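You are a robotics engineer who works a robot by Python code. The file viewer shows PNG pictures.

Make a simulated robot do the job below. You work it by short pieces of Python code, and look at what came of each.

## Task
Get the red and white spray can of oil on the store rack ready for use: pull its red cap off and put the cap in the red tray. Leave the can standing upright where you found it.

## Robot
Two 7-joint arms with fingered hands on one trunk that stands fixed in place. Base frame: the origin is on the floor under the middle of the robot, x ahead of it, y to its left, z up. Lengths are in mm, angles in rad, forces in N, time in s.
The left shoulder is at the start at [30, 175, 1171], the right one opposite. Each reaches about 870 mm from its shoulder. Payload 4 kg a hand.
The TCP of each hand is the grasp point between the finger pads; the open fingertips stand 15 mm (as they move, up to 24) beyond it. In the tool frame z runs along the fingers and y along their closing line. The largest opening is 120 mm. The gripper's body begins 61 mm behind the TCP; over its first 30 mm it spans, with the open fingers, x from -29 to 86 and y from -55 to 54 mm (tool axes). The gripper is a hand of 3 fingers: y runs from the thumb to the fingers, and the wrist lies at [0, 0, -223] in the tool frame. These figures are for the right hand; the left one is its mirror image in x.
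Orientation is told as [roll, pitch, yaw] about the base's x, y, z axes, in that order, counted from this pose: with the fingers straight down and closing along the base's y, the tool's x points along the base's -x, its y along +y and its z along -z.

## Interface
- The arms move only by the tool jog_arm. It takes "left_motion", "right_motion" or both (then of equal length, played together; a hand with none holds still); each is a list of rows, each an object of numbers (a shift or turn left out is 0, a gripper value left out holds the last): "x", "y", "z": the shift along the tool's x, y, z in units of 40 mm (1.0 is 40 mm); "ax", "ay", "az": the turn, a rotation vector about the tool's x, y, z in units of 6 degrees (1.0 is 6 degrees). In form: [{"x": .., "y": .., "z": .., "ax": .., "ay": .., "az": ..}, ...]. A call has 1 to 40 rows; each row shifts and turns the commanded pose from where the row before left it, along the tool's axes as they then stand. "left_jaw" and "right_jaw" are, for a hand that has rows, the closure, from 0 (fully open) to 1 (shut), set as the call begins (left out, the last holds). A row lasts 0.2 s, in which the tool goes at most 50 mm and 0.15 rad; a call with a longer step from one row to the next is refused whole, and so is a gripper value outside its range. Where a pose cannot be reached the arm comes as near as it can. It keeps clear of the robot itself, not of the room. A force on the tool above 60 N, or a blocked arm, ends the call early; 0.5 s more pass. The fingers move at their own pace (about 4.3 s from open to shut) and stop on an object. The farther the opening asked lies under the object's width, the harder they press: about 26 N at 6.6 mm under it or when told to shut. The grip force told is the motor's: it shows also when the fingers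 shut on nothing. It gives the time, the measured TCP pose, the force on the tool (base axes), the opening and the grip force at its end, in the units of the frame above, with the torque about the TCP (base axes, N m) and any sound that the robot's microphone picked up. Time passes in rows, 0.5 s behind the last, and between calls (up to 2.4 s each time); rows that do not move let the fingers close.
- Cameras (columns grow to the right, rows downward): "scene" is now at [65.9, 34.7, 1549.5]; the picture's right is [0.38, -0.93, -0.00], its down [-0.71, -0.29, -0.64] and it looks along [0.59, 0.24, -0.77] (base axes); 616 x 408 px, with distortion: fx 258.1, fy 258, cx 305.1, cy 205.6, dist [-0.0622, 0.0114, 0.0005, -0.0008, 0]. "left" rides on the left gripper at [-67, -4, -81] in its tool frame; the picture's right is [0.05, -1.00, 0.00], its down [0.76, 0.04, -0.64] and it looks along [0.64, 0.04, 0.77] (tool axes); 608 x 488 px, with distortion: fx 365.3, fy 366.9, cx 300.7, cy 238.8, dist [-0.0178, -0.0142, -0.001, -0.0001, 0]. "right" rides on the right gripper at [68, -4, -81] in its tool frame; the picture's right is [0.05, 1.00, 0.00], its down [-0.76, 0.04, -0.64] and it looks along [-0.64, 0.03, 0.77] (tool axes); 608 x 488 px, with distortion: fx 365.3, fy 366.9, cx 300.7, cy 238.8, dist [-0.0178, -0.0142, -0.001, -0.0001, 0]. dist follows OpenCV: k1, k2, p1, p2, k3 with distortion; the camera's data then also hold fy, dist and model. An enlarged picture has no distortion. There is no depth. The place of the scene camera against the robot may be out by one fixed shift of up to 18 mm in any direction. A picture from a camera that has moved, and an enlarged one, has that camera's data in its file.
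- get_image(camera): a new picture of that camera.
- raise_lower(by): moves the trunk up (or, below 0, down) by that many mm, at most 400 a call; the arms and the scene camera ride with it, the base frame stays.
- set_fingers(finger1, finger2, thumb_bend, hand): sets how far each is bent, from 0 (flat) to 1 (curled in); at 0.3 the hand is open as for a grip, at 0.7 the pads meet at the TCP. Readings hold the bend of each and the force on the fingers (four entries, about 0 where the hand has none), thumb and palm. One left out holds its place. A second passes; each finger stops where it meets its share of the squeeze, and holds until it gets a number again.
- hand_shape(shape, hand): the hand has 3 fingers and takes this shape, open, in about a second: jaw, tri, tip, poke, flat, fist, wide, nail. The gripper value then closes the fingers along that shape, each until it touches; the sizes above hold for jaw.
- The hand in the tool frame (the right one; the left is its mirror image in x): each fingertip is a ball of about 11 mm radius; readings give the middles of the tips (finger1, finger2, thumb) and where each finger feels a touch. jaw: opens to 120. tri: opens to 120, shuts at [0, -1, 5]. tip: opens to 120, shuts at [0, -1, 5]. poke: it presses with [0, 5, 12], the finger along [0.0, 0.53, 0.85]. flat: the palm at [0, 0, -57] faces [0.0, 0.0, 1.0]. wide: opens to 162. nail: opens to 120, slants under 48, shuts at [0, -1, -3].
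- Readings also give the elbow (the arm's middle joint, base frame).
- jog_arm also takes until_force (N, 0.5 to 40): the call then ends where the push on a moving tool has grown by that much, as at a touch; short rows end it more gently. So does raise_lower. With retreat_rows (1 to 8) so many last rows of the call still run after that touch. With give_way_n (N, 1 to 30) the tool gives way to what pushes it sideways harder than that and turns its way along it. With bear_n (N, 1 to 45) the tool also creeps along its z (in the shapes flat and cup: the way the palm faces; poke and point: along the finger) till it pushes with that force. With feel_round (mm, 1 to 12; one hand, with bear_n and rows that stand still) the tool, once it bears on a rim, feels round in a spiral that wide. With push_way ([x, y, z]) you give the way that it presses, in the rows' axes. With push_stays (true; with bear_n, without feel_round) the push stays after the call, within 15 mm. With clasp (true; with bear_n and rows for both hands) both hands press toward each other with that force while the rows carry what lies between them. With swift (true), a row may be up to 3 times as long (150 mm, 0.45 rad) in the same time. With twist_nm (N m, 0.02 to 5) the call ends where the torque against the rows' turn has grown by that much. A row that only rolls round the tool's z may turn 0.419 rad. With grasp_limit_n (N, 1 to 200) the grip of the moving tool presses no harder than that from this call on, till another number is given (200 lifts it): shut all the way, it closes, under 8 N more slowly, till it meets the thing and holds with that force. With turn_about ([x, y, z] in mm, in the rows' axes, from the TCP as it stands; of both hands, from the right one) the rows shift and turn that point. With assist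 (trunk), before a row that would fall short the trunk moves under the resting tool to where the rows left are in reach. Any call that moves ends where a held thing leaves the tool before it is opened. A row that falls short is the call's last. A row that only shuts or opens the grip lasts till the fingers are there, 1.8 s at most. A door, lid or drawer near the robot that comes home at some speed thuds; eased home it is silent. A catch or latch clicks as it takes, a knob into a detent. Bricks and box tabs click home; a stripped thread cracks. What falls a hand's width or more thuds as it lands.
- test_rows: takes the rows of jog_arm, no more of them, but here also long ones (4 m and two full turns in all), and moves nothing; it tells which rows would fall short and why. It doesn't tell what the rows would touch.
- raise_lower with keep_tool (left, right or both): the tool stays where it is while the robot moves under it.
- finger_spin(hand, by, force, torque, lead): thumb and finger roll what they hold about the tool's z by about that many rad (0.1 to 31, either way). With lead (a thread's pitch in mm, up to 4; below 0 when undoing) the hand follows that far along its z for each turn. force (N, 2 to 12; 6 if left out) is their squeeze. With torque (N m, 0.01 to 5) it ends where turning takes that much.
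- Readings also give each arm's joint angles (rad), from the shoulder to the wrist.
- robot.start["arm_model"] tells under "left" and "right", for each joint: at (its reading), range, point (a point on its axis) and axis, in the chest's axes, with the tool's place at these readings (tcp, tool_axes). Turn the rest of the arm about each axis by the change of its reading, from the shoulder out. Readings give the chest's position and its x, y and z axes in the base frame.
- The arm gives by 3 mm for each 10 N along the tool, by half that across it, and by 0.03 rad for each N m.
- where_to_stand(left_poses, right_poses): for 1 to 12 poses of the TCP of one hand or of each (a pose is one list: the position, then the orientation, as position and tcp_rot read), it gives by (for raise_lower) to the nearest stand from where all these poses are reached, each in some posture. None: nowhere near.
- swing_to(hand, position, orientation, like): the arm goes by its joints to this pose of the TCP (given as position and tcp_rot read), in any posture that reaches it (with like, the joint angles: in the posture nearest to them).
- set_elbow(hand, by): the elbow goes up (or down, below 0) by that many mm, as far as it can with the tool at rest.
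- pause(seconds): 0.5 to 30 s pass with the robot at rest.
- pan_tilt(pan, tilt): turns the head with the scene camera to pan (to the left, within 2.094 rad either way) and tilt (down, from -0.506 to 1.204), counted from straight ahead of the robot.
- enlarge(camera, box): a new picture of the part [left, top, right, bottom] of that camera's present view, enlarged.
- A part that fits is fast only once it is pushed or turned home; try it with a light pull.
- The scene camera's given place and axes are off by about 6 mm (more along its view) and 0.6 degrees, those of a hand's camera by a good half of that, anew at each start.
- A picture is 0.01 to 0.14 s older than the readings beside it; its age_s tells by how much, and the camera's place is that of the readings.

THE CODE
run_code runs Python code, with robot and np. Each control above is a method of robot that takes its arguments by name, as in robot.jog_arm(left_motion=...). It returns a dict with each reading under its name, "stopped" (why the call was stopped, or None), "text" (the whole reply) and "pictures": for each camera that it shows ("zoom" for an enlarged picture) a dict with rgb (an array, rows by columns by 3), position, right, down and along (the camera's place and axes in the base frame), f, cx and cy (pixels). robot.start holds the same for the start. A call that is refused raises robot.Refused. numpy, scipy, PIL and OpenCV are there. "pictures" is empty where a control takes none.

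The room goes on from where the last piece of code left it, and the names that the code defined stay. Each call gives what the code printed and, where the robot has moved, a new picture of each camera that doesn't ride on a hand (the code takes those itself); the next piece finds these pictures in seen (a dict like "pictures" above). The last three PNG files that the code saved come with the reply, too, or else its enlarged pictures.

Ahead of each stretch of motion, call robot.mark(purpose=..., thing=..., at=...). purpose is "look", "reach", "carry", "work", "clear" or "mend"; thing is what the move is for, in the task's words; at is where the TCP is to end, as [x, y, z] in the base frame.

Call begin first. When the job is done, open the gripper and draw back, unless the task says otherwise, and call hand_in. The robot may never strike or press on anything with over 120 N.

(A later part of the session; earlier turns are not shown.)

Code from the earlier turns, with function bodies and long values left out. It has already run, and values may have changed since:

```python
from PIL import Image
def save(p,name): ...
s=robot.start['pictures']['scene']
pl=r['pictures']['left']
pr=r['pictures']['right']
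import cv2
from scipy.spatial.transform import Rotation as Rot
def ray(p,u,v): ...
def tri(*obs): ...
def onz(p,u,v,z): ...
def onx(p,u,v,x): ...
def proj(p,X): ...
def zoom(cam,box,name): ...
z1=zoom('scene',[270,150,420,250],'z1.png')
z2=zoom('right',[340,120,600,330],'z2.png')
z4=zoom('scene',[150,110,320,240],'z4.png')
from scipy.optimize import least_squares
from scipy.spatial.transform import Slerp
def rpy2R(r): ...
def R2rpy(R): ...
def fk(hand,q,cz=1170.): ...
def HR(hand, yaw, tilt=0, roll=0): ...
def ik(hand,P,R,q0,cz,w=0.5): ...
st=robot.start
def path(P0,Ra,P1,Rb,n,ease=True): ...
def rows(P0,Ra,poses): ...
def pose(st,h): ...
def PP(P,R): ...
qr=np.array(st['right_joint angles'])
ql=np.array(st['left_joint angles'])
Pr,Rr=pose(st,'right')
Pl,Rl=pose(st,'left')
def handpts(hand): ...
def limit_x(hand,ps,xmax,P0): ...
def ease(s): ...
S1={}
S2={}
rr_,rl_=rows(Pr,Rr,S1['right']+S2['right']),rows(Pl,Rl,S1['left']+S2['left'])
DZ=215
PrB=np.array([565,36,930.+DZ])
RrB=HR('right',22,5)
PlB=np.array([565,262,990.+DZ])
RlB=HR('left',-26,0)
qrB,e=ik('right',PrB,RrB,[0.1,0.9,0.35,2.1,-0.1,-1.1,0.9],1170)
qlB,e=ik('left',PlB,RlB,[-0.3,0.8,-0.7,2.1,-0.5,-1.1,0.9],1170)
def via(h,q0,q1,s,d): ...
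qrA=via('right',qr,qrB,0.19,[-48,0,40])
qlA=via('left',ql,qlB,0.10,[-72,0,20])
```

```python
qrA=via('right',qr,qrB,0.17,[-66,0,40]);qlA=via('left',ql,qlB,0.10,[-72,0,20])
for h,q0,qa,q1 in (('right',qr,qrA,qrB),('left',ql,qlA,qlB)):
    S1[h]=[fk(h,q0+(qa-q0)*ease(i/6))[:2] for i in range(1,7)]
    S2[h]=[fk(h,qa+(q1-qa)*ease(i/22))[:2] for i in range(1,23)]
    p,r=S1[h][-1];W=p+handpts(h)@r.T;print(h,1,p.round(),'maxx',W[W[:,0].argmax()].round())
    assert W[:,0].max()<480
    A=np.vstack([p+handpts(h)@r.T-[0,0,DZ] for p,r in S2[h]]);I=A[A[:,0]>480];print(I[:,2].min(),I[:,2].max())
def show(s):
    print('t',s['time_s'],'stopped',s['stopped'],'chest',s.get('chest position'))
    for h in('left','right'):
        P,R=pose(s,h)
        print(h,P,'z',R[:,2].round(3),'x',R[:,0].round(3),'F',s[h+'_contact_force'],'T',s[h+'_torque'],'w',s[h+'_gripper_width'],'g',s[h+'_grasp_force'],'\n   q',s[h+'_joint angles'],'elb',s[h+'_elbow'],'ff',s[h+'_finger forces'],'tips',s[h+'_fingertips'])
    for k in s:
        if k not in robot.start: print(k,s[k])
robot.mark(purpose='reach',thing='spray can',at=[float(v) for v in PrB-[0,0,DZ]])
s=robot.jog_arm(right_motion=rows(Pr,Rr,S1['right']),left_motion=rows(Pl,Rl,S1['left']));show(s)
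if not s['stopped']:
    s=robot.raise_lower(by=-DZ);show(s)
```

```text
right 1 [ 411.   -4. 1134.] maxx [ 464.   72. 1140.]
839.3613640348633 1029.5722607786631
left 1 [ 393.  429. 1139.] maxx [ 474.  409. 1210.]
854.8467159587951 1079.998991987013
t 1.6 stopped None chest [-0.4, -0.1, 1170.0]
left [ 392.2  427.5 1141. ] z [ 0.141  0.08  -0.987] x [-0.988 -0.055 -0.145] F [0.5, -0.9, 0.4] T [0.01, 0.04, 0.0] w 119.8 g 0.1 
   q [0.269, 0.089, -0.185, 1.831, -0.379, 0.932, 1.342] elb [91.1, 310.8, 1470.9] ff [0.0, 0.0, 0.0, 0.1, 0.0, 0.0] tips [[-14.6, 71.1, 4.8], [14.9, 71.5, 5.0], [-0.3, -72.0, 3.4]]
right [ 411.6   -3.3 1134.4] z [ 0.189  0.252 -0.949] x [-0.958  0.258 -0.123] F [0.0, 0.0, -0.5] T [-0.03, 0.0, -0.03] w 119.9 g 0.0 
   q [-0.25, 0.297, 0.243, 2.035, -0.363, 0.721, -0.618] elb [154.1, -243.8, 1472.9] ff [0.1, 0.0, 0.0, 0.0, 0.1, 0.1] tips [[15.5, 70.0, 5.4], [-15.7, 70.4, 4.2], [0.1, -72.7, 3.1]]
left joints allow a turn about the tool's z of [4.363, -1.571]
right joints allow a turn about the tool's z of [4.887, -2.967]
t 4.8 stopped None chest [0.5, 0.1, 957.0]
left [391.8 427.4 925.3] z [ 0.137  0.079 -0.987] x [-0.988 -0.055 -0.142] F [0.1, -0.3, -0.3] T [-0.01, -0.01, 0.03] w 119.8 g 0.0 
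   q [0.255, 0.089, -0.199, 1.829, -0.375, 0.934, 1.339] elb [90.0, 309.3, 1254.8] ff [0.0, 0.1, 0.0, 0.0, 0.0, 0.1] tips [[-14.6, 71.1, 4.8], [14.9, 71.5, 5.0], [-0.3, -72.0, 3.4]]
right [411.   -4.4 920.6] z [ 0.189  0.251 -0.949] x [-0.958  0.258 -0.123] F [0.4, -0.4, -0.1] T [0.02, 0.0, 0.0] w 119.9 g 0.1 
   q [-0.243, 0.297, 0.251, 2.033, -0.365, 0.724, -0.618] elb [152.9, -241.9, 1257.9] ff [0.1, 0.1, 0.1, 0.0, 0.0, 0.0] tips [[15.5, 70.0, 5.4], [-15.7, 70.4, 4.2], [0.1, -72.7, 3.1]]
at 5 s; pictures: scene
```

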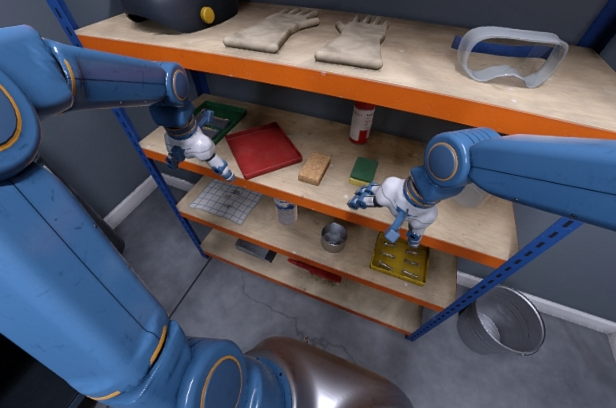

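```python
sc2=seen['scene']
y1=zoom('scene',[305,85,415,160],'y1.png')
y2=zoom('scene',[210,105,390,205],'y2.png')
pr2=robot.get_image(camera='right')['pictures']['right'];save(pr2,'r2.png')
print(y1['position'],y1['f'])
```

```text
[  65.8   34.7 1334.5] 1356.1
at 5 s; pictures: y1.png, y2.png, r2.png
```

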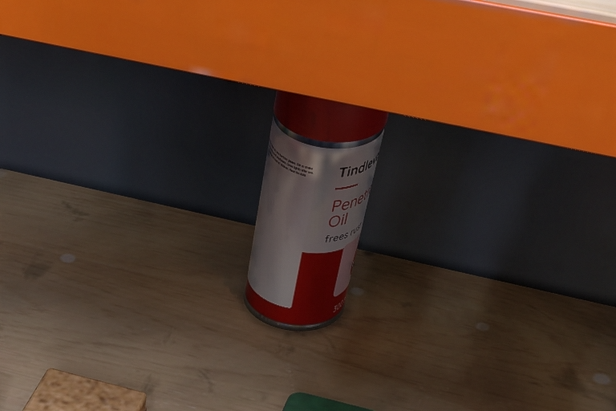

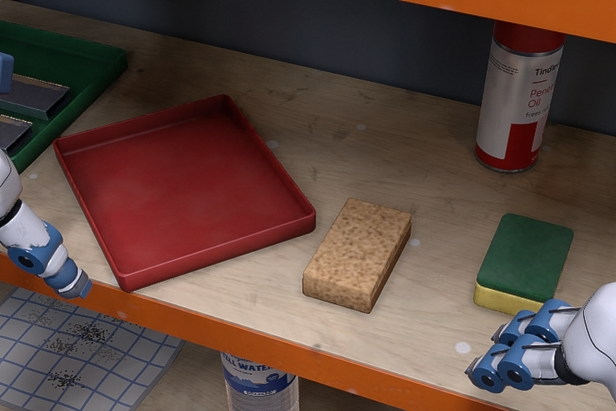

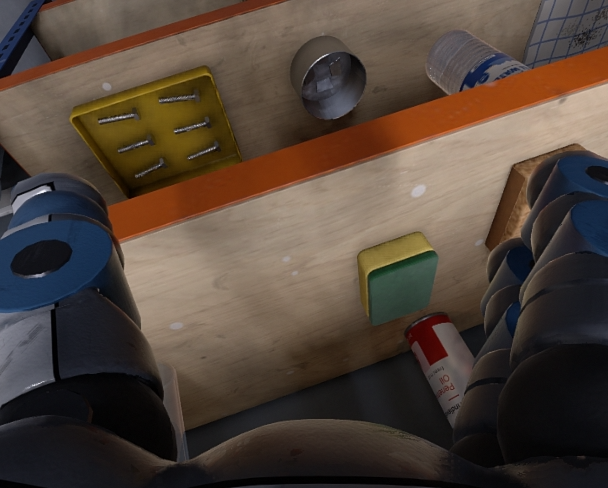

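```python
print('spot s',tri((z1,277,359),(y2,463,348)),'r',tri((z2,245,39),(pr2,418.5,191)))
print('spot2 s',tri((z1,232,240),(y2,415,243)),'r',tri((z2,318,217),(pr2,479,243)))
print('spot5 r',tri((pr,249,178),(pr2,177,326)))
print('spot3 r',tri((z2,8,78),(pr2,287,259)))
print('beam spot',tri((z1,198,68),(z4,570,180)))
print('foot',onz(y1,290,330,803),onz(y1,245,297,803),onz(y1,343,310,803))
for n,(u,v) in dict(rimfront=(325,147),capbot=(326,141)).items(): print(n,onx(y1,u,v,785))
for n,(u,v) in dict(rimL=(273,120),rimR=(384,132),capL=(277,91),capR=(387,112)).items(): print(n,onx(y1,u,v,812))
print('beam bottom',onx(y1,0,35,500),onx(y1,616,152,500),'top',onx(y1,616,23,500))
for a,b in [((321,226),(54,141)),((455,183),(226,95)),((522,294),(315,212)),((379,347),(122,279))]: print('tray',tri((z4,*a),(y2,*b)))
print('sponge',tri((z1,321,215),(y2,505,213)),'cork',tri((z1,168,196),(y2,350,198)),tri((z1,187,305),(y2,370,289)))
```

```text
spot s (array([559.3, 111.2, 791.6]), [0.5, 0.5]) r (array([548.1, 109.4, 797.6]), [1.0, 1.0])
spot2 s (array([668.9, 189.9, 792.1]), [0.4, 0.4]) r (array([655.6, 187.3, 799.3]), [1.1, 1.1])
spot5 r (array([ 617.4, -123.6,  798.2]), [0.8, 0.8])
spot3 r (array([575.6,  -8.9, 798.3]), [0.7, 0.7])
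beam spot (array([  65.9,   34.7, 1549.5]), [0.0, 0.0])
foot [788.4 137.8 803. ] [811.4 173.9 803. ] [821.7 111.5 803. ]
rimfront [785.  137.4 930.6]
capbot [785.  137.4 934.2]
rimL [812.  173.9 925.4]
rimR [812.  110.  931.4]
capL [812.  174.2 943. ]
capR [812.  110.8 943.2]
beam bottom [ 500.   215.8 1107.4] [ 500.     7.1 1108.3] top [ 500.    19.8 1146.6]
tray (array([648.6, 565.9, 818.4]), [0.5, 0.5])
tray (array([790. , 442. , 817.5]), [1.3, 1.3])
tray (array([625. , 272.2, 836.7]), [0.1, 0.1])
tray (array([506.7, 403.2, 812.7]), [0.7, 0.7])
sponge (array([699.5, 117.2, 827. ]), [0.3, 0.3]) cork (array([672.8, 256.7, 821.8]), [0.0, 0.0]) (array([553.5, 193.5, 835.3]), [0.1, 0.1])
at 5 s; pictures: none, as the robot has not moved
```

```python
SH=798
print('foot r',onz(z2,176,367,SH),onz(z2,134,392,SH),onz(z2,222,385,SH),onz(pr2,426,314,SH))
CZ=s['chest position'][2]
Pr,Rr=pose(s,'right');qr=np.array(s['right_joint angles'])
print(fk('right',qr,CZ)[0],Pr)
PrB=np.array([640,68,905.]);RrB=HR('right',22,8)
qrB,e=ik('right',PrB,RrB,[-0.05,0.9,0.35,1.9,-0.1,-1.0,0.9],CZ);print(qrB)
off=Pr-fk('right',qr,CZ)[0]
N=22;ps=[]
for i in range(1,N+1):
    a=ease(i/N);qq=via('right',qr,qrB,a,[-15*np.sin(np.pi*a),0,14*np.sin(np.pi*a)])
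    p,r,_=fk('right',qq,CZ);p=p+off*(1-a);ps.append((p,r))
    W=p+handpts('right')@r.T
    print(i,p.round(),r[:,2].round(2),'low',W[W[:,2].argmin()].round(),'wrist',(p-223*r[:,2]).round())
rr_=rows(Pr,Rr,ps)
print(max(np.radians(6*np.linalg.norm([a['ax'],a['ay'],a['az']])) for a in rr_))
G=np.array([824,142,858.])
print(ik('right',G,RrB,qrB,CZ))
print(robot.test_rows(right_motion=rows(Pr,Rr,ps+path(PrB,RrB,G,RrB,6)))['text'])
```

```text
foot r [789.  137.8 798. ] [816.2 114.3 798. ] [805.5 175.4 798. ] [784.6 140.6 798. ]
[410.883  -4.223 921.413] [411.   -4.4 920.6]
[-0.055  0.893  0.364  1.876  0.059 -0.907  0.921]
1 [417.   5. 920.] [ 0.21  0.29 -0.93] low [370. -56. 865.] wrist [ 371.  -59. 1128.]
2 [424.  16. 920.] [ 0.23  0.33 -0.92] low [374. -39. 861.] wrist [ 373.  -57. 1124.]
3 [432.  27. 920.] [ 0.26  0.37 -0.89] low [379. -21. 858.] wrist [ 375.  -55. 1119.]
4 [441.  39. 920.] [ 0.28  0.41 -0.87] low [384.  -0. 855.] wrist [ 378.  -53. 1113.]
5 [450.  51. 921.] [ 0.31  0.46 -0.83] low [391.  21. 854.] wrist [ 380.  -50. 1107.]
6 [460.  63. 922.] [ 0.35  0.5  -0.8 ] low [448.   3. 850.] wrist [ 383.  -48. 1100.]
7 [471.  74. 924.] [ 0.38  0.53 -0.75] low [453.  22. 846.] wrist [ 386.  -45. 1092.]
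8 [482.  84. 925.] [ 0.42  0.57 -0.71] low [459.  42. 844.] wrist [ 389.  -43. 1083.]
9 [494.  93. 927.] [ 0.46  0.6  -0.66] low [466.  61. 842.] wrist [ 393.  -40. 1074.]
10 [506. 100. 928.] [ 0.5   0.62 -0.61] low [474.  80. 841.] wrist [ 396.  -38. 1064.]
11 [519. 106. 929.] [ 0.54  0.63 -0.56] low [483.  97. 842.] wrist [ 400.  -35. 1054.]
12 [533. 109. 929.] [ 0.58  0.64 -0.51] low [494. 113. 843.] wrist [ 403.  -33. 1043.]
13 [546. 111. 929.] [ 0.62  0.63 -0.46] low [506. 128. 845.] wrist [ 407.  -30. 1031.]
14 [560. 111. 928.] [ 0.67  0.62 -0.41] low [519. 140. 847.] wrist [ 411.  -28. 1019.]
15 [573. 109. 926.] [ 0.71  0.61 -0.36] low [533. 149. 850.] wrist [ 415.  -26. 1007.]
16 [586. 106. 924.] [ 0.75  0.58 -0.32] low [548. 156. 853.] wrist [419. -24. 995.]
17 [598. 101. 921.] [ 0.79  0.55 -0.28] low [563. 161. 856.] wrist [422. -22. 984.]
18 [609.  95. 918.] [ 0.82  0.52 -0.24] low [578. 163. 860.] wrist [426. -20. 973.]
19 [618.  88. 915.] [ 0.85  0.48 -0.21] low [592. 163. 863.] wrist [429. -19. 962.]
20 [627.  81. 911.] [ 0.88  0.44 -0.18] low [605. 161. 865.] wrist [431. -17. 952.]
21 [634.  74. 908.] [ 0.9   0.4  -0.16] low [616. 158. 868.] wrist [433. -16. 944.]
22 [640.  68. 905.] [ 0.92  0.37 -0.14] low [689.  -3. 870.] wrist [435. -15. 936.]
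0.1404434916322933
(array([-0.251,  1.576,  0.302,  0.487,  0.068, -0.224,  0.861]), np.float64(0.012518027896817484))
every row is in reach
right fingertips at the last pose, as now bent (base frame): [[856.0, 79.0, 869.0], [852.0, 78.0, 840.0], [800.0, 210.0, 856.0]]
at 5 s; pictures: scene
```

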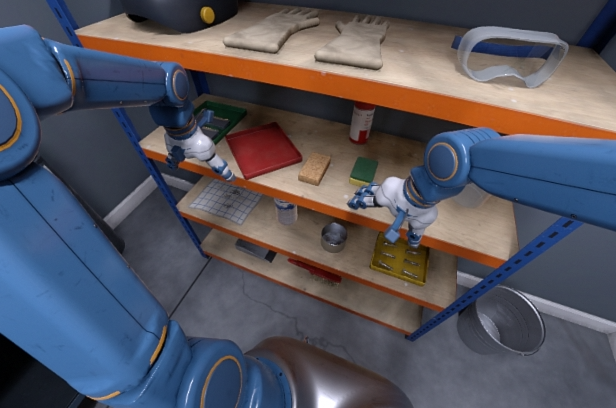

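```python
robot.mark(purpose='reach',thing='spray can',at=[820,141,860])
s=robot.jog_arm(right_motion=rr_);show(s)
pr3=robot.get_image(camera='right')['pictures']['right'];save(pr3,'r3.png')
x3=zoom('right',[200,0,440,192],'x3.png')
```

```text
t 9.5 stopped None chest [0.6, 0.1, 956.9]
left [392.4 428.7 924.8] z [ 0.137  0.079 -0.987] x [-0.988 -0.055 -0.142] F [-1.1, 1.2, 0.0] T [0.01, 0.02, 0.01] w 119.8 g 0.0 
   q [0.257, 0.089, -0.199, 1.831, -0.375, 0.934, 1.339] elb [90.0, 309.7, 1258.3] ff [0.1, 0.0, 0.1, 0.1, 0.0, 0.1] tips [[-14.6, 71.1, 4.8], [14.9, 71.5, 5.0], [-0.3, -72.0, 3.4]]
right [641.5  66.9 903.4] z [ 0.916  0.375 -0.142] x [0.134 0.047 0.99 ] F [-0.1, -0.9, 0.4] T [0.02, 0.02, 0.01] w 119.9 g 0.0 
   q [0.239, 1.042, 0.763, 1.876, 0.094, -0.923, 0.543] elb [326.7, -268.2, 1076.2] ff [0.0, 0.1, 0.0, 0.0, 0.0, 0.0] tips [[15.5, 70.0, 5.4], [-15.7, 70.4, 4.2], [0.1, -72.7, 3.1]]
right joints allow a turn about the tool's z of [3.84, -6.283]
at 9 s; pictures: scene, r3.png, x3.png
```

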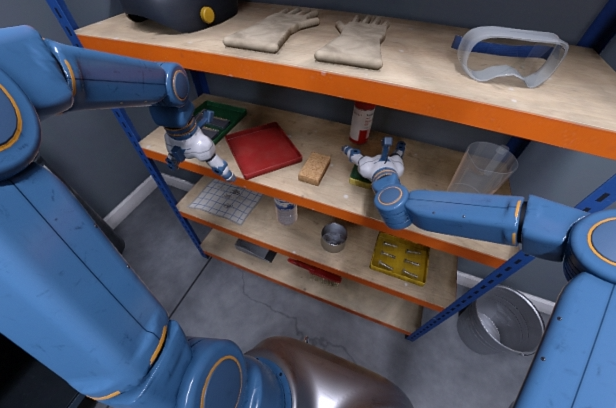

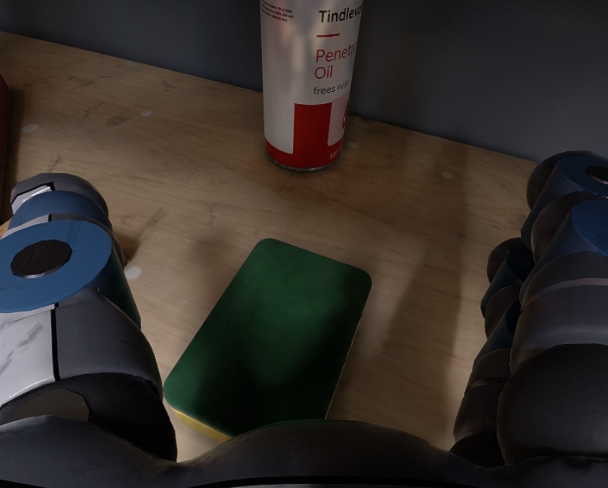

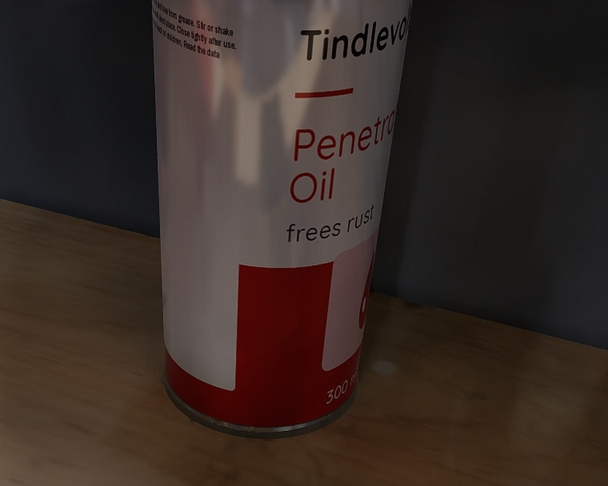

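```python
print('spot2',tri((z2,318,217),(pr2,479,243),(pr3,132.5,272.5)))
print('sponge',tri((z2,200,290),(pr3,262,238)),tri((z2,93,286),(pr3,371,273)))
def fitcirc(pts):
    pts=np.array(pts)[:,:2]
    r=least_squares(lambda a:np.linalg.norm(pts-a[:2],axis=1)-a[2],np.r_[pts.mean(0)+[20,8],32]);return r.x.round(1),r.fun.round(1)
for zz in (796,798,800):
    print(zz,fitcirc([onz(x3,u,v,zz) for u,v in [(166,392),(185,415),(220,432),(262,438),(305,433),(338,418),(355,398)]]))
def tang(p,a,b,r):
    o,d1=ray(p,*a);o,d2=ray(p,*b);a1=np.arctan2(d1[1],d1[0]);a2=np.arctan2(d2[1],d2[0]);m=(a1+a2)/2
    D=r/np.sin(abs(a1-a2)/2);return (o[:2]+D*np.array([np.cos(m),np.sin(m)])).round(1)
print(tang(x3,(152,20),(409,20),32.5),tang(x3,(162,300),(368,300),32.5))
print('back',onz(pr3,400,123,798),onz(pr3,100,52,798))
print('label corner',tri((x3,239,265),(y1,301,252)),tri((x3,239,265),(z2,204,431)))
```

```text
spot2 (array([661.5, 189.2, 793.9]), [3.5, 1.8, 4.2])
sponge (array([632.4,  79.3, 903.4]), [4.1, 4.1]) (array([674. ,  46.7, 853.4]), [2.5, 2.5])
796 (array([828.9, 137.9,  34. ]), array([-0.1,  0.1,  0.2, -0.1, -0.2, -0. ,  0.1]))
798 (array([826.2, 136.8,  33.6]), array([-0.2,  0.1,  0.2, -0.1, -0.1, -0.1,  0.1]))
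800 (array([823.5, 135.9,  33.3]), array([-0.2,  0.1,  0.2, -0.1, -0.2, -0.1,  0.1]))
[824.6 136.5] [823.9 136. ]
back [906.1  68.5 798. ] [901.4 427.9 798. ]
label corner (array([822.1, 144.8, 838.4]), [0.7, 0.7]) (array([766. , 125.9, 872.9]), [4.4, 4.4])
at 9 s; pictures: none, as the robot has not moved
```

```python
Pr,Rr=pose(s,'right')
G=np.array([821,139,861.]);RG=HR('right',22,8)
s=robot.jog_arm(right_motion=rows(PrB,RrB,path(PrB,RrB,G,RG,10)),right_jaw=0.2);show(s)
pr4=robot.get_image(camera='right')['pictures']['right'];save(pr4,'r4.png')
y4=zoom('scene',[305,85,415,160],'y4.png')
```

```text
t 12.6 stopped None chest [0.6, 0.1, 956.9]
left [392.4 428.6 924.8] z [ 0.137  0.079 -0.987] x [-0.988 -0.055 -0.142] F [0.6, -0.4, -1.0] T [-0.03, -0.01, 0.02] w 119.8 g 0.1 
   q [0.257, 0.091, -0.199, 1.831, -0.375, 0.934, 1.339] elb [90.7, 310.0, 1256.1] ff [0.0, 0.0, 0.0, 0.0, 0.0, 0.0] tips [[-14.6, 71.1, 4.8], [14.9, 71.5, 5.0], [-0.3, -72.0, 3.4]]
right [819.7 138.3 858.2] z [ 0.917  0.372 -0.143] x [0.135 0.049 0.99 ] F [-0.9, 0.0, 0.6] T [-0.06, -0.01, 0.02] w 96.3 g 0.0 
   q [-0.143, 1.569, 0.654, 0.593, 0.106, -0.278, 0.466] elb [356.2, -99.0, 951.4] ff [0.1, 0.0, 0.1, 0.1, 0.0, 0.1] tips [[14.6, 57.6, 4.8], [-15.3, 57.2, 5.2], [0.9, -60.2, 2.8]]
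right joints allow a turn about the tool's z of [4.363, -6.283]
at 13 s; pictures: scene, r4.png, y4.png
```

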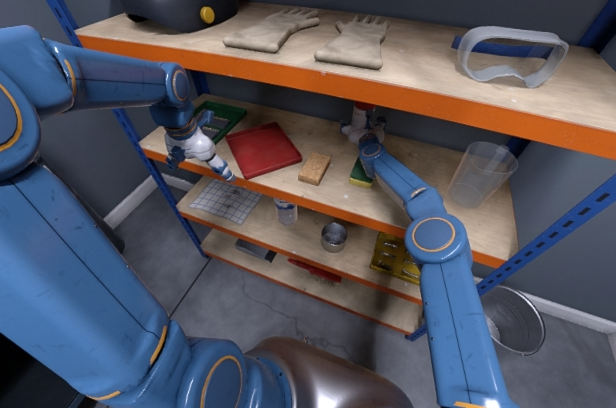

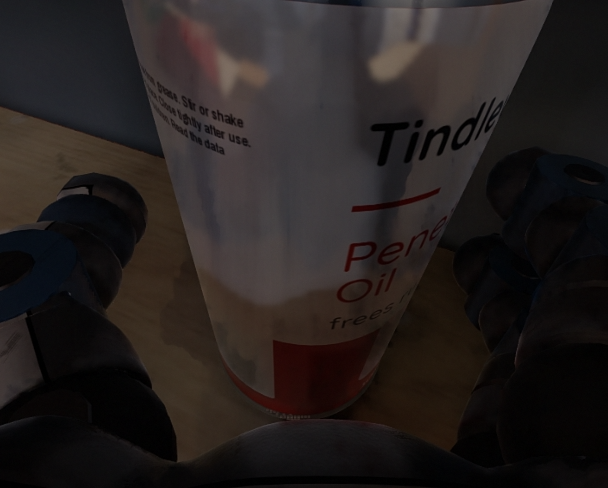

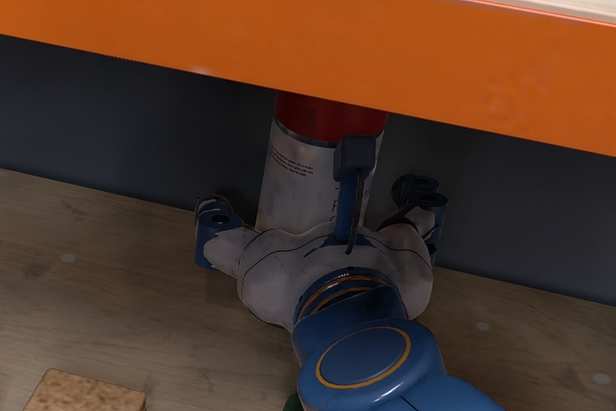

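```python
Pr,Rr=pose(s,'right')
for r in (32.5,33):
  for a,b in [((133,50),(527,50)),((205,300),(410,300))]:
    c=tang(pr4,a,b,r);print(r,c,Rr.T@(np.r_[c,Pr[2]]-Pr))
print('label corner',tri((x3,239,265),(pr4,273,340)),'bar',tri((x3,296,95),(pr4,352,209)),tri((x3,353,91),(pr4,439,191)))
```

```text
32.5 [820.9 137.1] [0.103 1.562 0.655]
32.5 [821.  136.4] [0.083 2.249 0.486]
33 [821.9 137.5] [0.258 1.566 1.721]
33 [822.  136.7] [0.232 2.345 1.515]
label corner (array([787.8, 131.3, 858.9]), [0.8, 0.8]) bar (array([791.5, 120.2, 901.6]), [1.0, 1.0]) (array([802.6, 109.5, 900.7]), [0.9, 0.9])
at 13 s; pictures: none, as the robot has not moved
```

```python
s=robot.jog_arm(right_motion=[{}],right_jaw=1.0);show(s)
sG=s
pr5=robot.get_image(camera='right')['pictures']['right'];save(pr5,'r5.png')
```

```text
t 14.8 stopped None chest [0.6, 0.2, 956.9]
left [392.4 428.7 924.7] z [ 0.137  0.079 -0.987] x [-0.988 -0.055 -0.142] F [-0.1, 0.5, 0.3] T [0.03, -0.01, 0.01] w 119.8 g 0.1 
   q [0.257, 0.091, -0.199, 1.831, -0.375, 0.934, 1.339] elb [90.4, 309.3, 1255.1] ff [0.1, 0.1, 0.0, 0.0, 0.0, 0.1] tips [[-14.6, 71.1, 4.8], [14.9, 71.5, 5.0], [-0.3, -72.0, 3.4]]
right [819.7 138.6 857.9] z [ 0.917  0.372 -0.145] x [0.136 0.05  0.989] F [-0.9, 0.8, -0.1] T [-0.01, -0.02, 0.02] w 58.9 g 25.6 
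   q [-0.145, 1.571, 0.654, 0.592, 0.106, -0.278, 0.466] elb [356.2, -99.0, 951.4] ff [11.4, 11.8, 0.0, 0.1, 24.0, 0.1] tips [[15.5, 39.6, 5.0], [-14.5, 40.7, 3.8], [-0.4, -41.1, 2.9]]
left_mean force [0.09, 0.08, 0.2]
right_mean force [-0.06, 0.14, -0.11]
right_touch [[14.9, 31.6, 3.4], [-15.6, 32.6, 2.6], [-0.5, -31.8, 2.0]]
right joints allow a turn about the tool's z of [4.363, -6.283]
at 15 s; pictures: scene, r5.png
```

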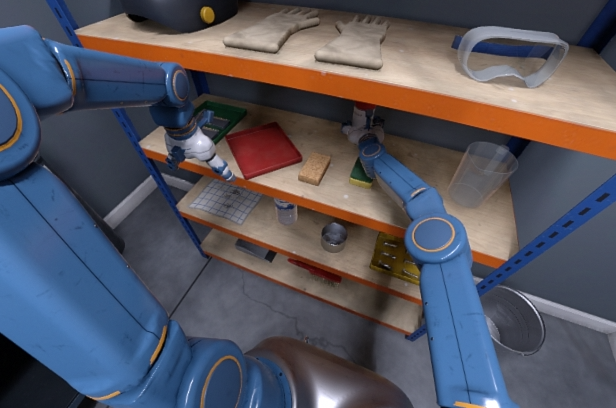

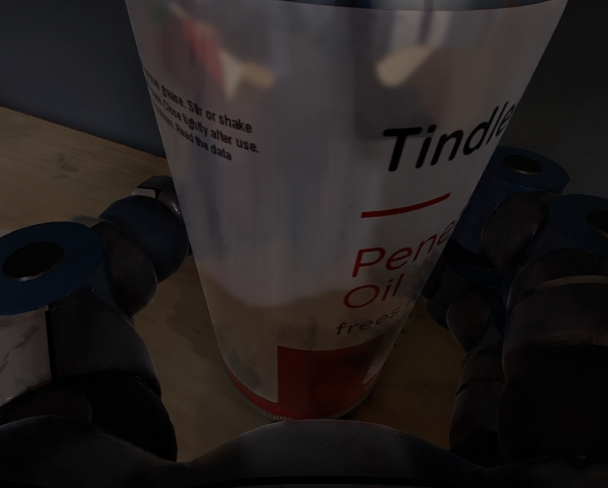

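```python
def spheres(hand,w):
    sg=1 if hand=='right' else -1;S=[]
    for x0,sy in((15,1),(-15,1),(0,-1)):
        K=[(x0,sy*(w/2+11),4,12),(x0,sy*(w/2+13),-32,17),(x0,sy*38,-75,18)]
        for a,b in zip(K,K[1:]):
            for t in np.linspace(0,1,5): S.append(np.array(a)*(1-t)+np.array(b)*t)
    for y in(-26,0,26): S.append([0,y,-88,33])
    for zz in(-120,-145,-170): S.append([0,0,zz,36])
    S.append([0,0,-223,55]);S.append([sg*76,-4,-91,20]);S.append([sg*55,-4,-110,14])
    return np.array(S,float)
def world(hand,P,R,w):
    S=spheres(hand,w);return P+S[:,:3]@R.T,S[:,3]
def gap(Pl,Rl,wl,Pr,Rr,wr):
    a,ra=world('left',Pl,Rl,wl);b,rb=world('right',Pr,Rr,wr)
    D=np.linalg.norm(a[:,None]-b[None],axis=2)-ra[:,None]-rb[None];i,j=np.unravel_index(D.argmin(),D.shape);return round(D.min(),1),int(i),int(j)
W=np.array([430,160,908.])
for yr in (30,40):
  for yl in (0,-10,-20,-30):
    for tl in (45,55):
        print(yr,yl,tl,gap(W+[0,0,97],HR('left',yl,tl),90,W,HR('right',yr,8),60),gap(W+[0,0,97],HR('left',yl,tl),60,W,HR('right',yr,8),60))
ql=np.array(s['left_joint angles'])
for yl,tl in((-10,50),(-15,55)):
    print(ik('left',W+[0,0,97],HR('left',yl,tl),ql,CZ),ik('left',np.array([610,412,828]),HR('left',20,tl),ql,CZ))
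print(ik('right',W,HR('right',32,8),[0.239, 1.042, 0.763, 1.876, 0.094, -0.923, 0.543],CZ))
```

```text
30 0 45 (np.float64(19.6), 30, 37) (np.float64(19.6), 26, 37)
30 0 55 (np.float64(28.9), 26, 37) (np.float64(26.6), 24, 37)
30 -10 45 (np.float64(14.5), 26, 37) (np.float64(14.6), 26, 37)
30 -10 55 (np.float64(21.2), 24, 37) (np.float64(20.5), 24, 37)
30 -20 45 (np.float64(7.7), 24, 37) (np.float64(10.3), 24, 37)
30 -20 55 (np.float64(13.3), 24, 37) (np.float64(15.6), 24, 37)
30 -30 45 (np.float64(1.8), 24, 37) (np.float64(7.7), 24, 37)
30 -30 55 (np.float64(6.3), 23, 37) (np.float64(12.0), 23, 37)
40 0 45 (np.float64(14.5), 26, 37) (np.float64(14.6), 26, 37)
40 0 55 (np.float64(21.2), 24, 37) (np.float64(20.5), 24, 37)
40 -10 45 (np.float64(7.7), 24, 37) (np.float64(10.3), 24, 37)
40 -10 55 (np.float64(13.3), 24, 37) (np.float64(15.6), 24, 37)
40 -20 45 (np.float64(1.8), 24, 37) (np.float64(7.7), 24, 37)
40 -20 55 (np.float64(6.3), 23, 37) (np.float64(12.0), 23, 37)
40 -30 45 (np.float64(-2.4), 23, 37) (np.float64(6.8), 23, 37)
40 -30 55 (np.float64(0.4), 22, 37) (np.float64(9.5), 22, 37)
(array([ 0.061, -0.159,  0.278,  2.259, -0.612,  0.46 ,  1.974]), np.float64(0.0047999956524307896)) (array([ 0.013,  0.612, -0.472,  1.659, -0.176,  0.092,  1.674]), np.float64(0.0034636113858014725))
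(array([-0.019, -0.123,  0.185,  2.18 , -0.443,  0.57 ,  1.724]), np.float64(0.0024330984427674367)) (array([ 0.073,  0.614, -0.387,  1.579, -0.266,  0.248,  1.739]), np.float64(0.0026834135386996226))
(array([ 0.028,  1.055,  0.843,  2.379,  0.198, -1.427,  0.547]), np.float64(0.001411035027471022))
at 15 s; pictures: none, as the robot has not moved
```

```python
def sm(a): a=np.clip(a,0,1);return 3*a*a-2*a**3
RW=HR('right',28,8);RL=HR('left',-3,55)
CAP=W+[0,0,96];PL1=CAP-85*RL[:,2]
Pl,Rl=pose(s,'left')
N=18;psr=[];psl=[]
slr=Slerp([0,1],Rot.from_matrix([RG,RW]));sll=Slerp([0,1],Rot.from_matrix([Rl,RL]))
for i in range(1,N+1):
    a=sm((i-1)/(N-1));p=G+(W-G)*a
    p[2]=G[2]+(W[2]+3-G[2])*sm(i/5.5)-3*sm((i-13)/5);p[1]=G[1]+(W[1]-G[1])*a**2
    psr.append((p,slr(a).as_matrix()))
    b=sm(i/N);pl_=Pl+(PL1-Pl)*b;pl_[2]=Pl[2]+(PL1[2]-Pl[2])*(1-(1-b)**1.6)
    psl.append((pl_,sll(b).as_matrix()))
    A,ra=world('left',*psl[-1],120)
    dc=np.sqrt(np.maximum(np.linalg.norm(A[:,:2]-p[:2],axis=1)-33,0)**2+np.maximum(A[:,2]-(p[2]+135),0)**2)-ra
    print(i,p.round(),pl_.round(),gap(*psl[-1],120,*psr[-1],60),'can',dc.min().round(),'maxx',(A[:,0]+ra).max().round())
rr_=rows(G,RG,psr);rl_=rows(Pl,Rl,psl)
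ex=path(PL1,RL,CAP,RL,4)+path(CAP,RL,CAP+[0,0,50],RL,3)
print(robot.test_rows(right_motion=rr_+[{}]*7,left_motion=rows(Pl,Rl,psl+ex))['text'])
```

```text
1 [821. 139. 865.] [392. 426. 927.] (np.float64(302.5), 24, 36) can 409.0 maxx 475.0
2 [817. 139. 876.] [392. 420. 933.] (np.float64(294.9), 24, 36) can 403.0 maxx 473.0
3 [806. 139. 889.] [392. 409. 942.] (np.float64(280.9), 24, 36) can 389.0 maxx 471.0
4 [789. 139. 902.] [391. 395. 954.] (np.float64(261.5), 23, 36) can 370.0 maxx 468.0
5 [766. 139. 910.] [390. 379. 967.] (np.float64(237.9), 22, 36) can 345.0 maxx 464.0
6 [739. 140. 911.] [390. 360. 981.] (np.float64(211.2), 20, 36) can 317.0 maxx 460.0
7 [709. 141. 911.] [389. 339. 996.] (np.float64(182.9), 20, 36) can 288.0 maxx 455.0
8 [677. 142. 911.] [ 388.  318. 1011.] (np.float64(155.2), 20, 36) can 257.0 maxx 450.0
9 [643. 143. 911.] [ 387.  296. 1025.] (np.float64(130.3), 20, 36) can 221.0 maxx 444.0
10 [608. 145. 911.] [ 386.  274. 1037.] (np.float64(110.4), 20, 36) can 183.0 maxx 439.0
11 [574. 147. 911.] [ 385.  252. 1048.] (np.float64(97.6), 20, 36) can 146.0 maxx 434.0
12 [542. 150. 911.] [ 384.  232. 1056.] (np.float64(76.0), 20, 37) can 113.0 maxx 428.0
13 [512. 152. 911.] [ 383.  213. 1063.] (np.float64(52.7), 20, 37) can 84.0 maxx 424.0
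14 [485. 155. 911.] [ 383.  196. 1068.] (np.float64(40.3), 20, 37) can 64.0 maxx 420.0
15 [462. 157. 910.] [ 382.  182. 1071.] (np.float64(39.4), 20, 37) can 52.0 maxx 416.0
16 [445. 158. 909.] [ 382.  172. 1073.] (np.float64(44.9), 20, 37) can 47.0 maxx 413.0
17 [434. 160. 908.] [ 381.  165. 1074.] (np.float64(50.7), 20, 37) can 46.0 maxx 412.0
18 [430. 160. 908.] [ 381.  163. 1074.] (np.float64(53.0), 20, 37) can 46.0 maxx 412.0
every row is in reach
left fingertips at the last pose, as now bent (base frame): [[449.0, 229.0, 1058.0], [424.0, 230.0, 1041.0], [429.0, 86.0, 1051.0]]
right fingertips at the last pose, as now bent (base frame): [[455.0, 128.0, 922.0], [451.0, 125.0, 892.0], [414.0, 198.0, 907.0]]
at 15 s; pictures: scene
```

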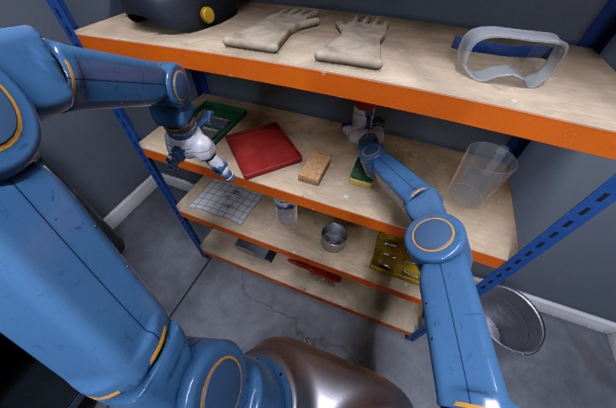

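```python
robot.mark(purpose='carry',thing='spray can',at=[float(v) for v in W])
s=robot.jog_arm(right_motion=rr_,left_motion=rl_,left_jaw=0.2);show(s)
pl6=robot.get_image(camera='left')['pictures']['left'];save(pl6,'l6.png')
pr6=robot.get_image(camera='right')['pictures']['right'];save(pr6,'r6.png')
y6=zoom('scene',[240,110,390,250],'y6.png')
```

```text
t 19.0 stopped None chest [0.6, 0.2, 957.1]
left [ 382.5  162.3 1071.4] z [ 0.571 -0.02  -0.821] x [-0.82   0.039 -0.571] F [-0.2, 0.1, 0.9] T [0.0, -0.01, 0.0] w 95.3 g 0.1 
   q [-0.016, -0.293, 0.347, 2.129, -0.503, 0.855, 2.039] elb [-32.6, 276.9, 1271.1] ff [0.0, 0.0, 0.1, 0.0, 0.0, 0.1] tips [[-15.1, 58.1, 4.9], [14.8, 59.0, 5.8], [0.1, -60.8, 3.9]]
right [428.3 161.7 907.5] z [ 0.876  0.461 -0.141] x [0.127 0.062 0.99 ] F [-0.4, 0.0, -4.1] T [-0.01, -0.01, 0.05] w 58.8 g 25.7 
   q [-0.047, 1.058, 0.822, 2.363, 0.276, -1.515, 0.585] elb [328.7, -184.0, 1102.4] ff [12.7, 12.7, 0.0, 0.0, 25.8, 0.0] tips [[16.0, 39.2, 4.1], [-14.6, 40.2, 5.5], [-0.4, -41.1, 2.9]]
right_touch [[15.5, 33.2, 2.9], [-14.8, 33.1, 2.9], [-0.5, -32.4, 1.7]]
left joints allow a turn about the tool's z of [5.411, -1.92]
right joints allow a turn about the tool's z of [3.491, -4.887]
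at 19 s; pictures: scene, l6.png, r6.png, y6.png
```

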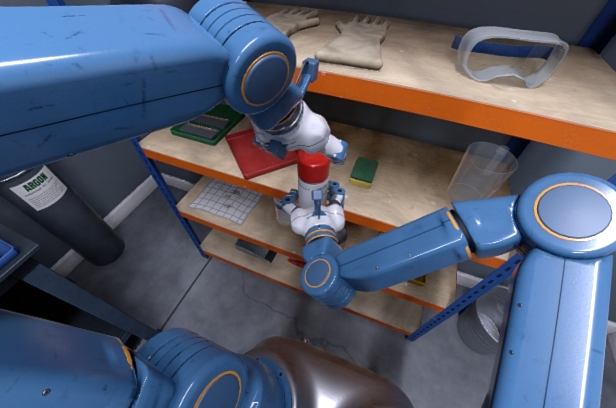

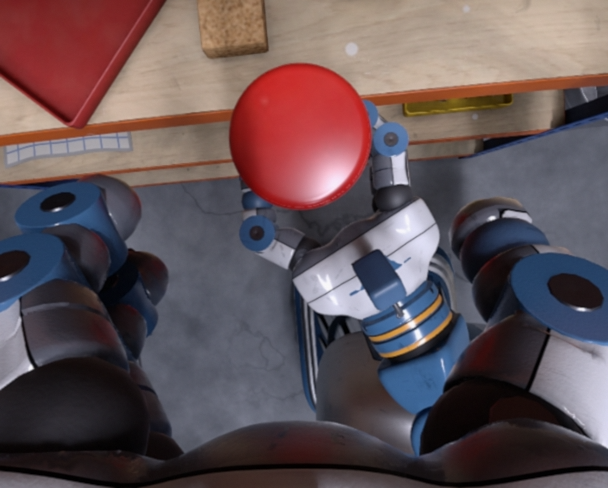

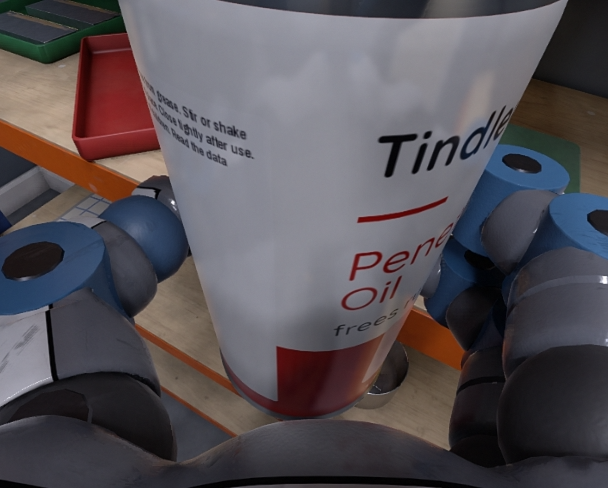

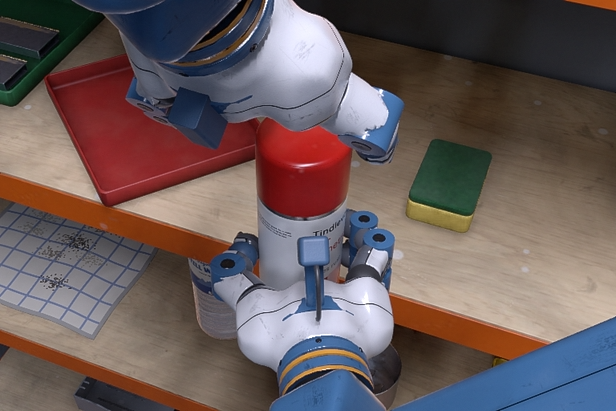

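```python
s6=s;sc6=seen['scene']
def totool(p,stt,h):
    P,R=pose(stt,h);q=dict(p);q['position']=R.T@(p['position']-P)
    for k in('right','down','along'): q[k]=R.T@p[k]
    return q
print('block',tri((totool(z4,st,'left'),190,98),(totool(y6,s,'left'),204,126)))
print('block top',tri((totool(z4,st,'left'),183,72),(totool(y6,s,'left'),188,100)))
print('stalk',tri((totool(z4,st,'left'),290,10),(totool(sc6,s,'left'),311,68)))
print('left cam proj',proj(z4,pl['position']),proj(sc6,pl6['position']))
print('right cam proj',proj(y6,pr6['position']),proj(pl6,pr6['position']),pr6['position'])
im=pl6['rgb'].astype(int);m=((im[...,0]>im[...,2]+25)&(im[...,0]>1.8*im[...,1])).astype(np.uint8)
m[:, :222]=0;m[:, 385:]=0;m[215:]=0;m[:58]=0
c=max(cv2.findContours(m,cv2.RETR_EXTERNAL,cv2.CHAIN_APPROX_NONE)[0],key=len);h=cv2.convexHull(c)[:,0]
for zz in (1010,1020,1025,1030,1040):
    print(zz,fitcirc([onz(pl6,u,v,zz) for u,v in [(230,136),(300,63),(372,136),(300,209),(250,85),(351,85),(250,187),(351,187)]]))
Pr,Rr=pose(s,'right')
print('body axis',tang(pr6,(136,50),(539,50),33))
for n,(u,v) in dict(capbot=(303,217),rim=(303,221),captop=(303,170)).items(): print(n,onx(y6,u,v,399))
y7=zoom('scene',[230,40,370,180],'y7.png')
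```

```text
block (array([ 38.8,   0.8, -90.1]), [0.8, 0.8])
block top (array([  33.5,    4.3, -106.3]), [0.5, 0.5])
stalk (array([-83.4,   1.5, -89.3]), [0.1, 0.1])
left cam proj [[285.9  32.5]] [[311.7  83.3]]
right cam proj [[315.2 252.4]] [[368.2 250.8]] [365.2 131.7 986.1]
1010 (array([421.7, 161.3,  31.7]), array([-0.1,  0.1,  0.1,  0.1,  0.1, -0.2, -0.1, -0.1]))
1020 (array([419.9, 161.1,  29.8]), array([-0.1,  0.1,  0.1,  0.1,  0.1, -0.2, -0.1, -0. ]))
1025 (array([419. , 161. ,  28.8]), array([-0.2,  0.1,  0.1,  0.1,  0.2, -0.2, -0. ,  0. ]))
1030 (array([418. , 160.9,  27.9]), array([-0.1,  0.1,  0.1,  0.1,  0.1, -0.2, -0. , -0. ]))
1040 (array([416.2, 160.7,  26. ]), array([-0.1,  0.1,  0.1,  0.1,  0.1, -0.2, -0.1,  0. ]))
body axis [430.6 159.5]
capbot [399.  152.7 978. ]
rim [399.  152.6 974.2]
captop [ 399.   153.8 1019.4]
at 19 s; pictures: y7.png
```

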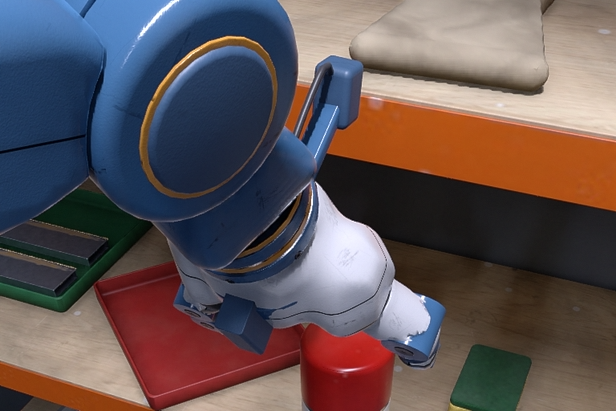

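```python
print('spot',onz(pl6,351,49,798),'spot3',onz(pl6,467,8,798),'edge',onz(pl6,150,114,798),onz(pl6,500,76,798))
print('tips',proj(pl6,Pr+np.array(s['right_fingertips'])@Rr.T))
print('axis pts',proj(pl6,[Pr+Rr@np.array(v) for v in [(0,0,-57),(29,0,-61),(0,54,-61),(0,-55,-61),(86,-2,-88)]]))
# right finger mid-joint discs seen by the scene and both hand cameras
print('finger disc  L+S',tri((pl6,391,140),(y6,378,238)),'R+S',tri((pr6,603,214),(y6,378,238)),'R+L',tri((pr6,603,214),(pl6,391,140)))
print('thumb disc L+S',tri((pl6,257,233),(y6,229,263)),'R+S',tri((pr6,32,261),(y6,229,263)),'R+L',tri((pr6,32,261),(pl6,257,233)))
print('scene cap tang',tang(y6,(257,190),(349,190),32),tang(y6,(256,150),(351,150),32),'body',tang(y6,(258,225),(345,225),32.5))
print('scene proj tips',proj(y6,Pr+np.array(s['right_fingertips'])@Rr.T))
x6=zoom('left',[200,40,460,250],'x6.png')
y8=zoom('scene',[262,135,362,235],'y8.png')
print(np.ptp(y8['rgb']))
```

```text
spot [540.9 108.4 798. ] spot3 [569.1  -7.9 798. ] edge [498.5 318.  798. ] [501.3 -36.3 798. ]
tips [[347.7 110.4]
 [347.1 123.4]
 [255.2 181.9]]
axis pts [[347.  220.4]
 [351.2 222. ]
 [415.7 183.3]
 [285.1 266.4]
 [382.1 263.7]]
finger disc  L+S (array([426.7, 106.9, 948.1]), [1.2, 1.2]) R+S (array([428.1, 105.9, 947. ]), [0.3, 0.3]) R+L (array([426. , 107.3, 948. ]), [0.7, 0.7])
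thumb disc L+S (array([375.9, 197.9, 935.9]), [0.9, 0.9]) R+S (array([382.4, 202.2, 924.8]), [1.8, 1.8]) R+L (array([378. , 197.5, 928.1]), [2.4, 2.4])
scene cap tang [426.7 163.3] [434.6 166.7] body [434.3 166.2]
scene proj tips [[354.  230.3]
 [352.7 259.6]
 [249.7 255.1]]
255
at 19 s; pictures: x6.png, y8.png
```

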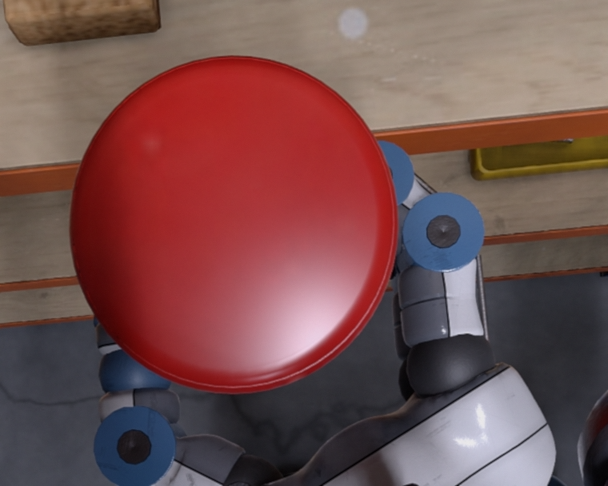

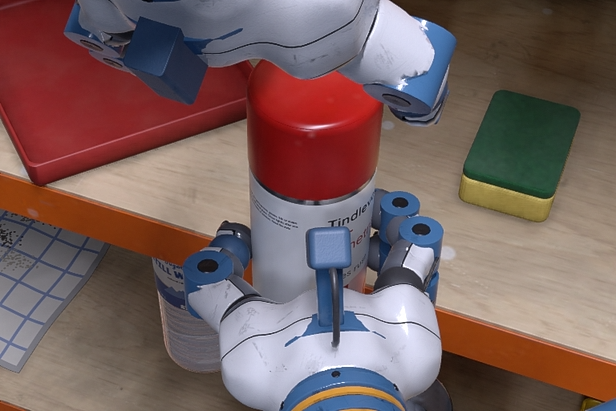

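```python
Pl,Rl=pose(s,'left')
CAP=np.array([424.5,161.5,1001.5])
robot.mark(purpose='reach',thing='red cap',at=[float(v) for v in CAP])
s=robot.jog_arm(left_motion=rows(Pl,Rl,path(Pl,Rl,CAP,Rl,6)),left_jaw=0.3);show(s)
pl9=robot.get_image(camera='left')['pictures']['left'];save(pl9,'l9.png')
y9=zoom('scene',[262,135,362,235],'y9.png')
P,R=pose(s,'left');print(P+np.array(s['left_fingertips'])@R.T)
```

```text
t 21.4 stopped None chest [0.6, 0.2, 957.1]
left [ 424.4  159.5 1004.8] z [ 0.577 -0.023 -0.817] x [-0.816  0.037 -0.577] F [0.1, 0.0, -0.1] T [0.01, 0.03, 0.04] w 83.3 g 0.1 
   q [0.072, -0.131, 0.361, 2.213, -0.693, 0.623, 2.197] elb [21.0, 275.9, 1273.8] ff [0.0, 0.0, 0.1, 0.1, 0.0, 0.0] tips [[-15.1, 53.3, 4.6], [14.9, 53.8, 5.2], [-0.6, -53.6, 2.4]]
right [428.4 161.6 907.4] z [ 0.876  0.461 -0.141] x [0.127 0.061 0.99 ] F [-0.5, -0.1, -3.8] T [-0.01, 0.01, 0.01] w 58.8 g 25.5 
   q [-0.047, 1.058, 0.822, 2.363, 0.276, -1.515, 0.585] elb [328.7, -184.0, 1102.4] ff [12.8, 12.6, 0.1, 0.0, 25.4, 0.1] tips [[14.9, 38.8, 5.0], [-14.6, 40.2, 5.5], [-0.4, -41.1, 2.9]]
right_touch [[15.4, 31.9, 2.5], [-15.8, 33.2, 2.6], [0.0, -31.8, 2.1]]
left joints allow a turn about the tool's z of [5.236, -0.873]
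[[ 441.678  212.09  1009.886]
 [ 417.567  213.678  992.088]
 [ 423.955  105.873 1003.055]]
at 21 s; pictures: scene, l9.png, y9.png
```

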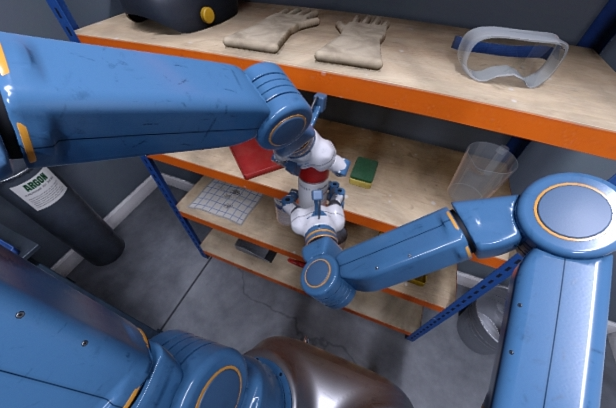

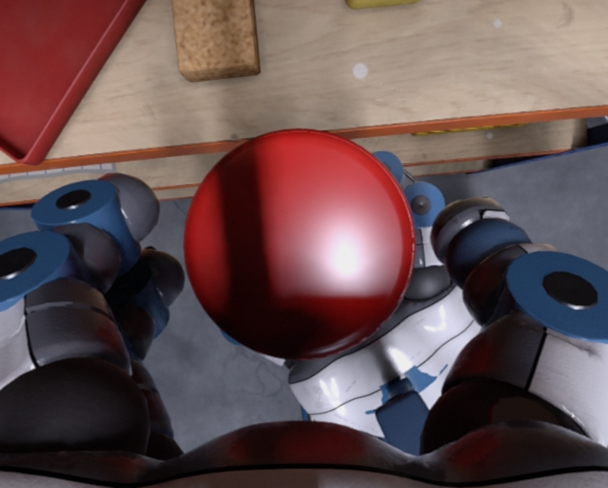

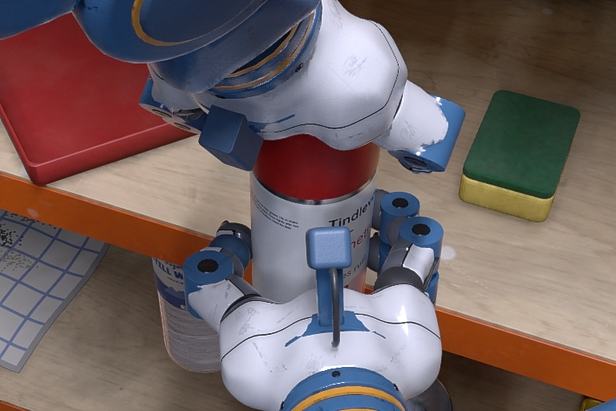

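```python
for zz in (1005,1010,1015,1020):
    print(zz,fitcirc([onz(pl9,u,v,zz) for u,v in [(184,243),(299,128),(415,243),(299,358)]]))
T=P+np.array(s['left_fingertips'])@R.T
print(proj(pl9,T),pl9['position'])
print(proj(pr6,pose(s6,'right')[0]+np.array(s6['right_fingertips'])@pose(s6,'right')[1].T))
im=pl9['rgb'].copy()
for (u,v),t in zip(proj(pl9,T),T):
    cv2.circle(im,(int(u),int(v)),int(11*365/((t-pl9['position'])@pl9['along'])),(0,255,0),1)
Image.fromarray(im).resize((1216,976)).save('ov.png')
```

```text
1005 (array([421.2, 161.9,  33.2]), array([ 0.1, -0.1,  0.1, -0. ]))
1010 (array([421.7, 161.6,  31.6]), array([ 0. , -0.1,  0.1, -0. ]))
1015 (array([422.2, 161.4,  30. ]), array([ 0.1, -0.1,  0.1, -0.1]))
1020 (array([422.7, 161.2,  28.5]), array([ 0.1, -0.1,  0.1, -0. ]))
[[110.5 189.7]
 [144.9 266.2]
 [491.4 219.2]] [ 431.9  156.8 1109.4]
[[445.9 192.1]
 [418.9 268.8]
 [158.6 229. ]]
at 21 s; pictures: ov.png
```

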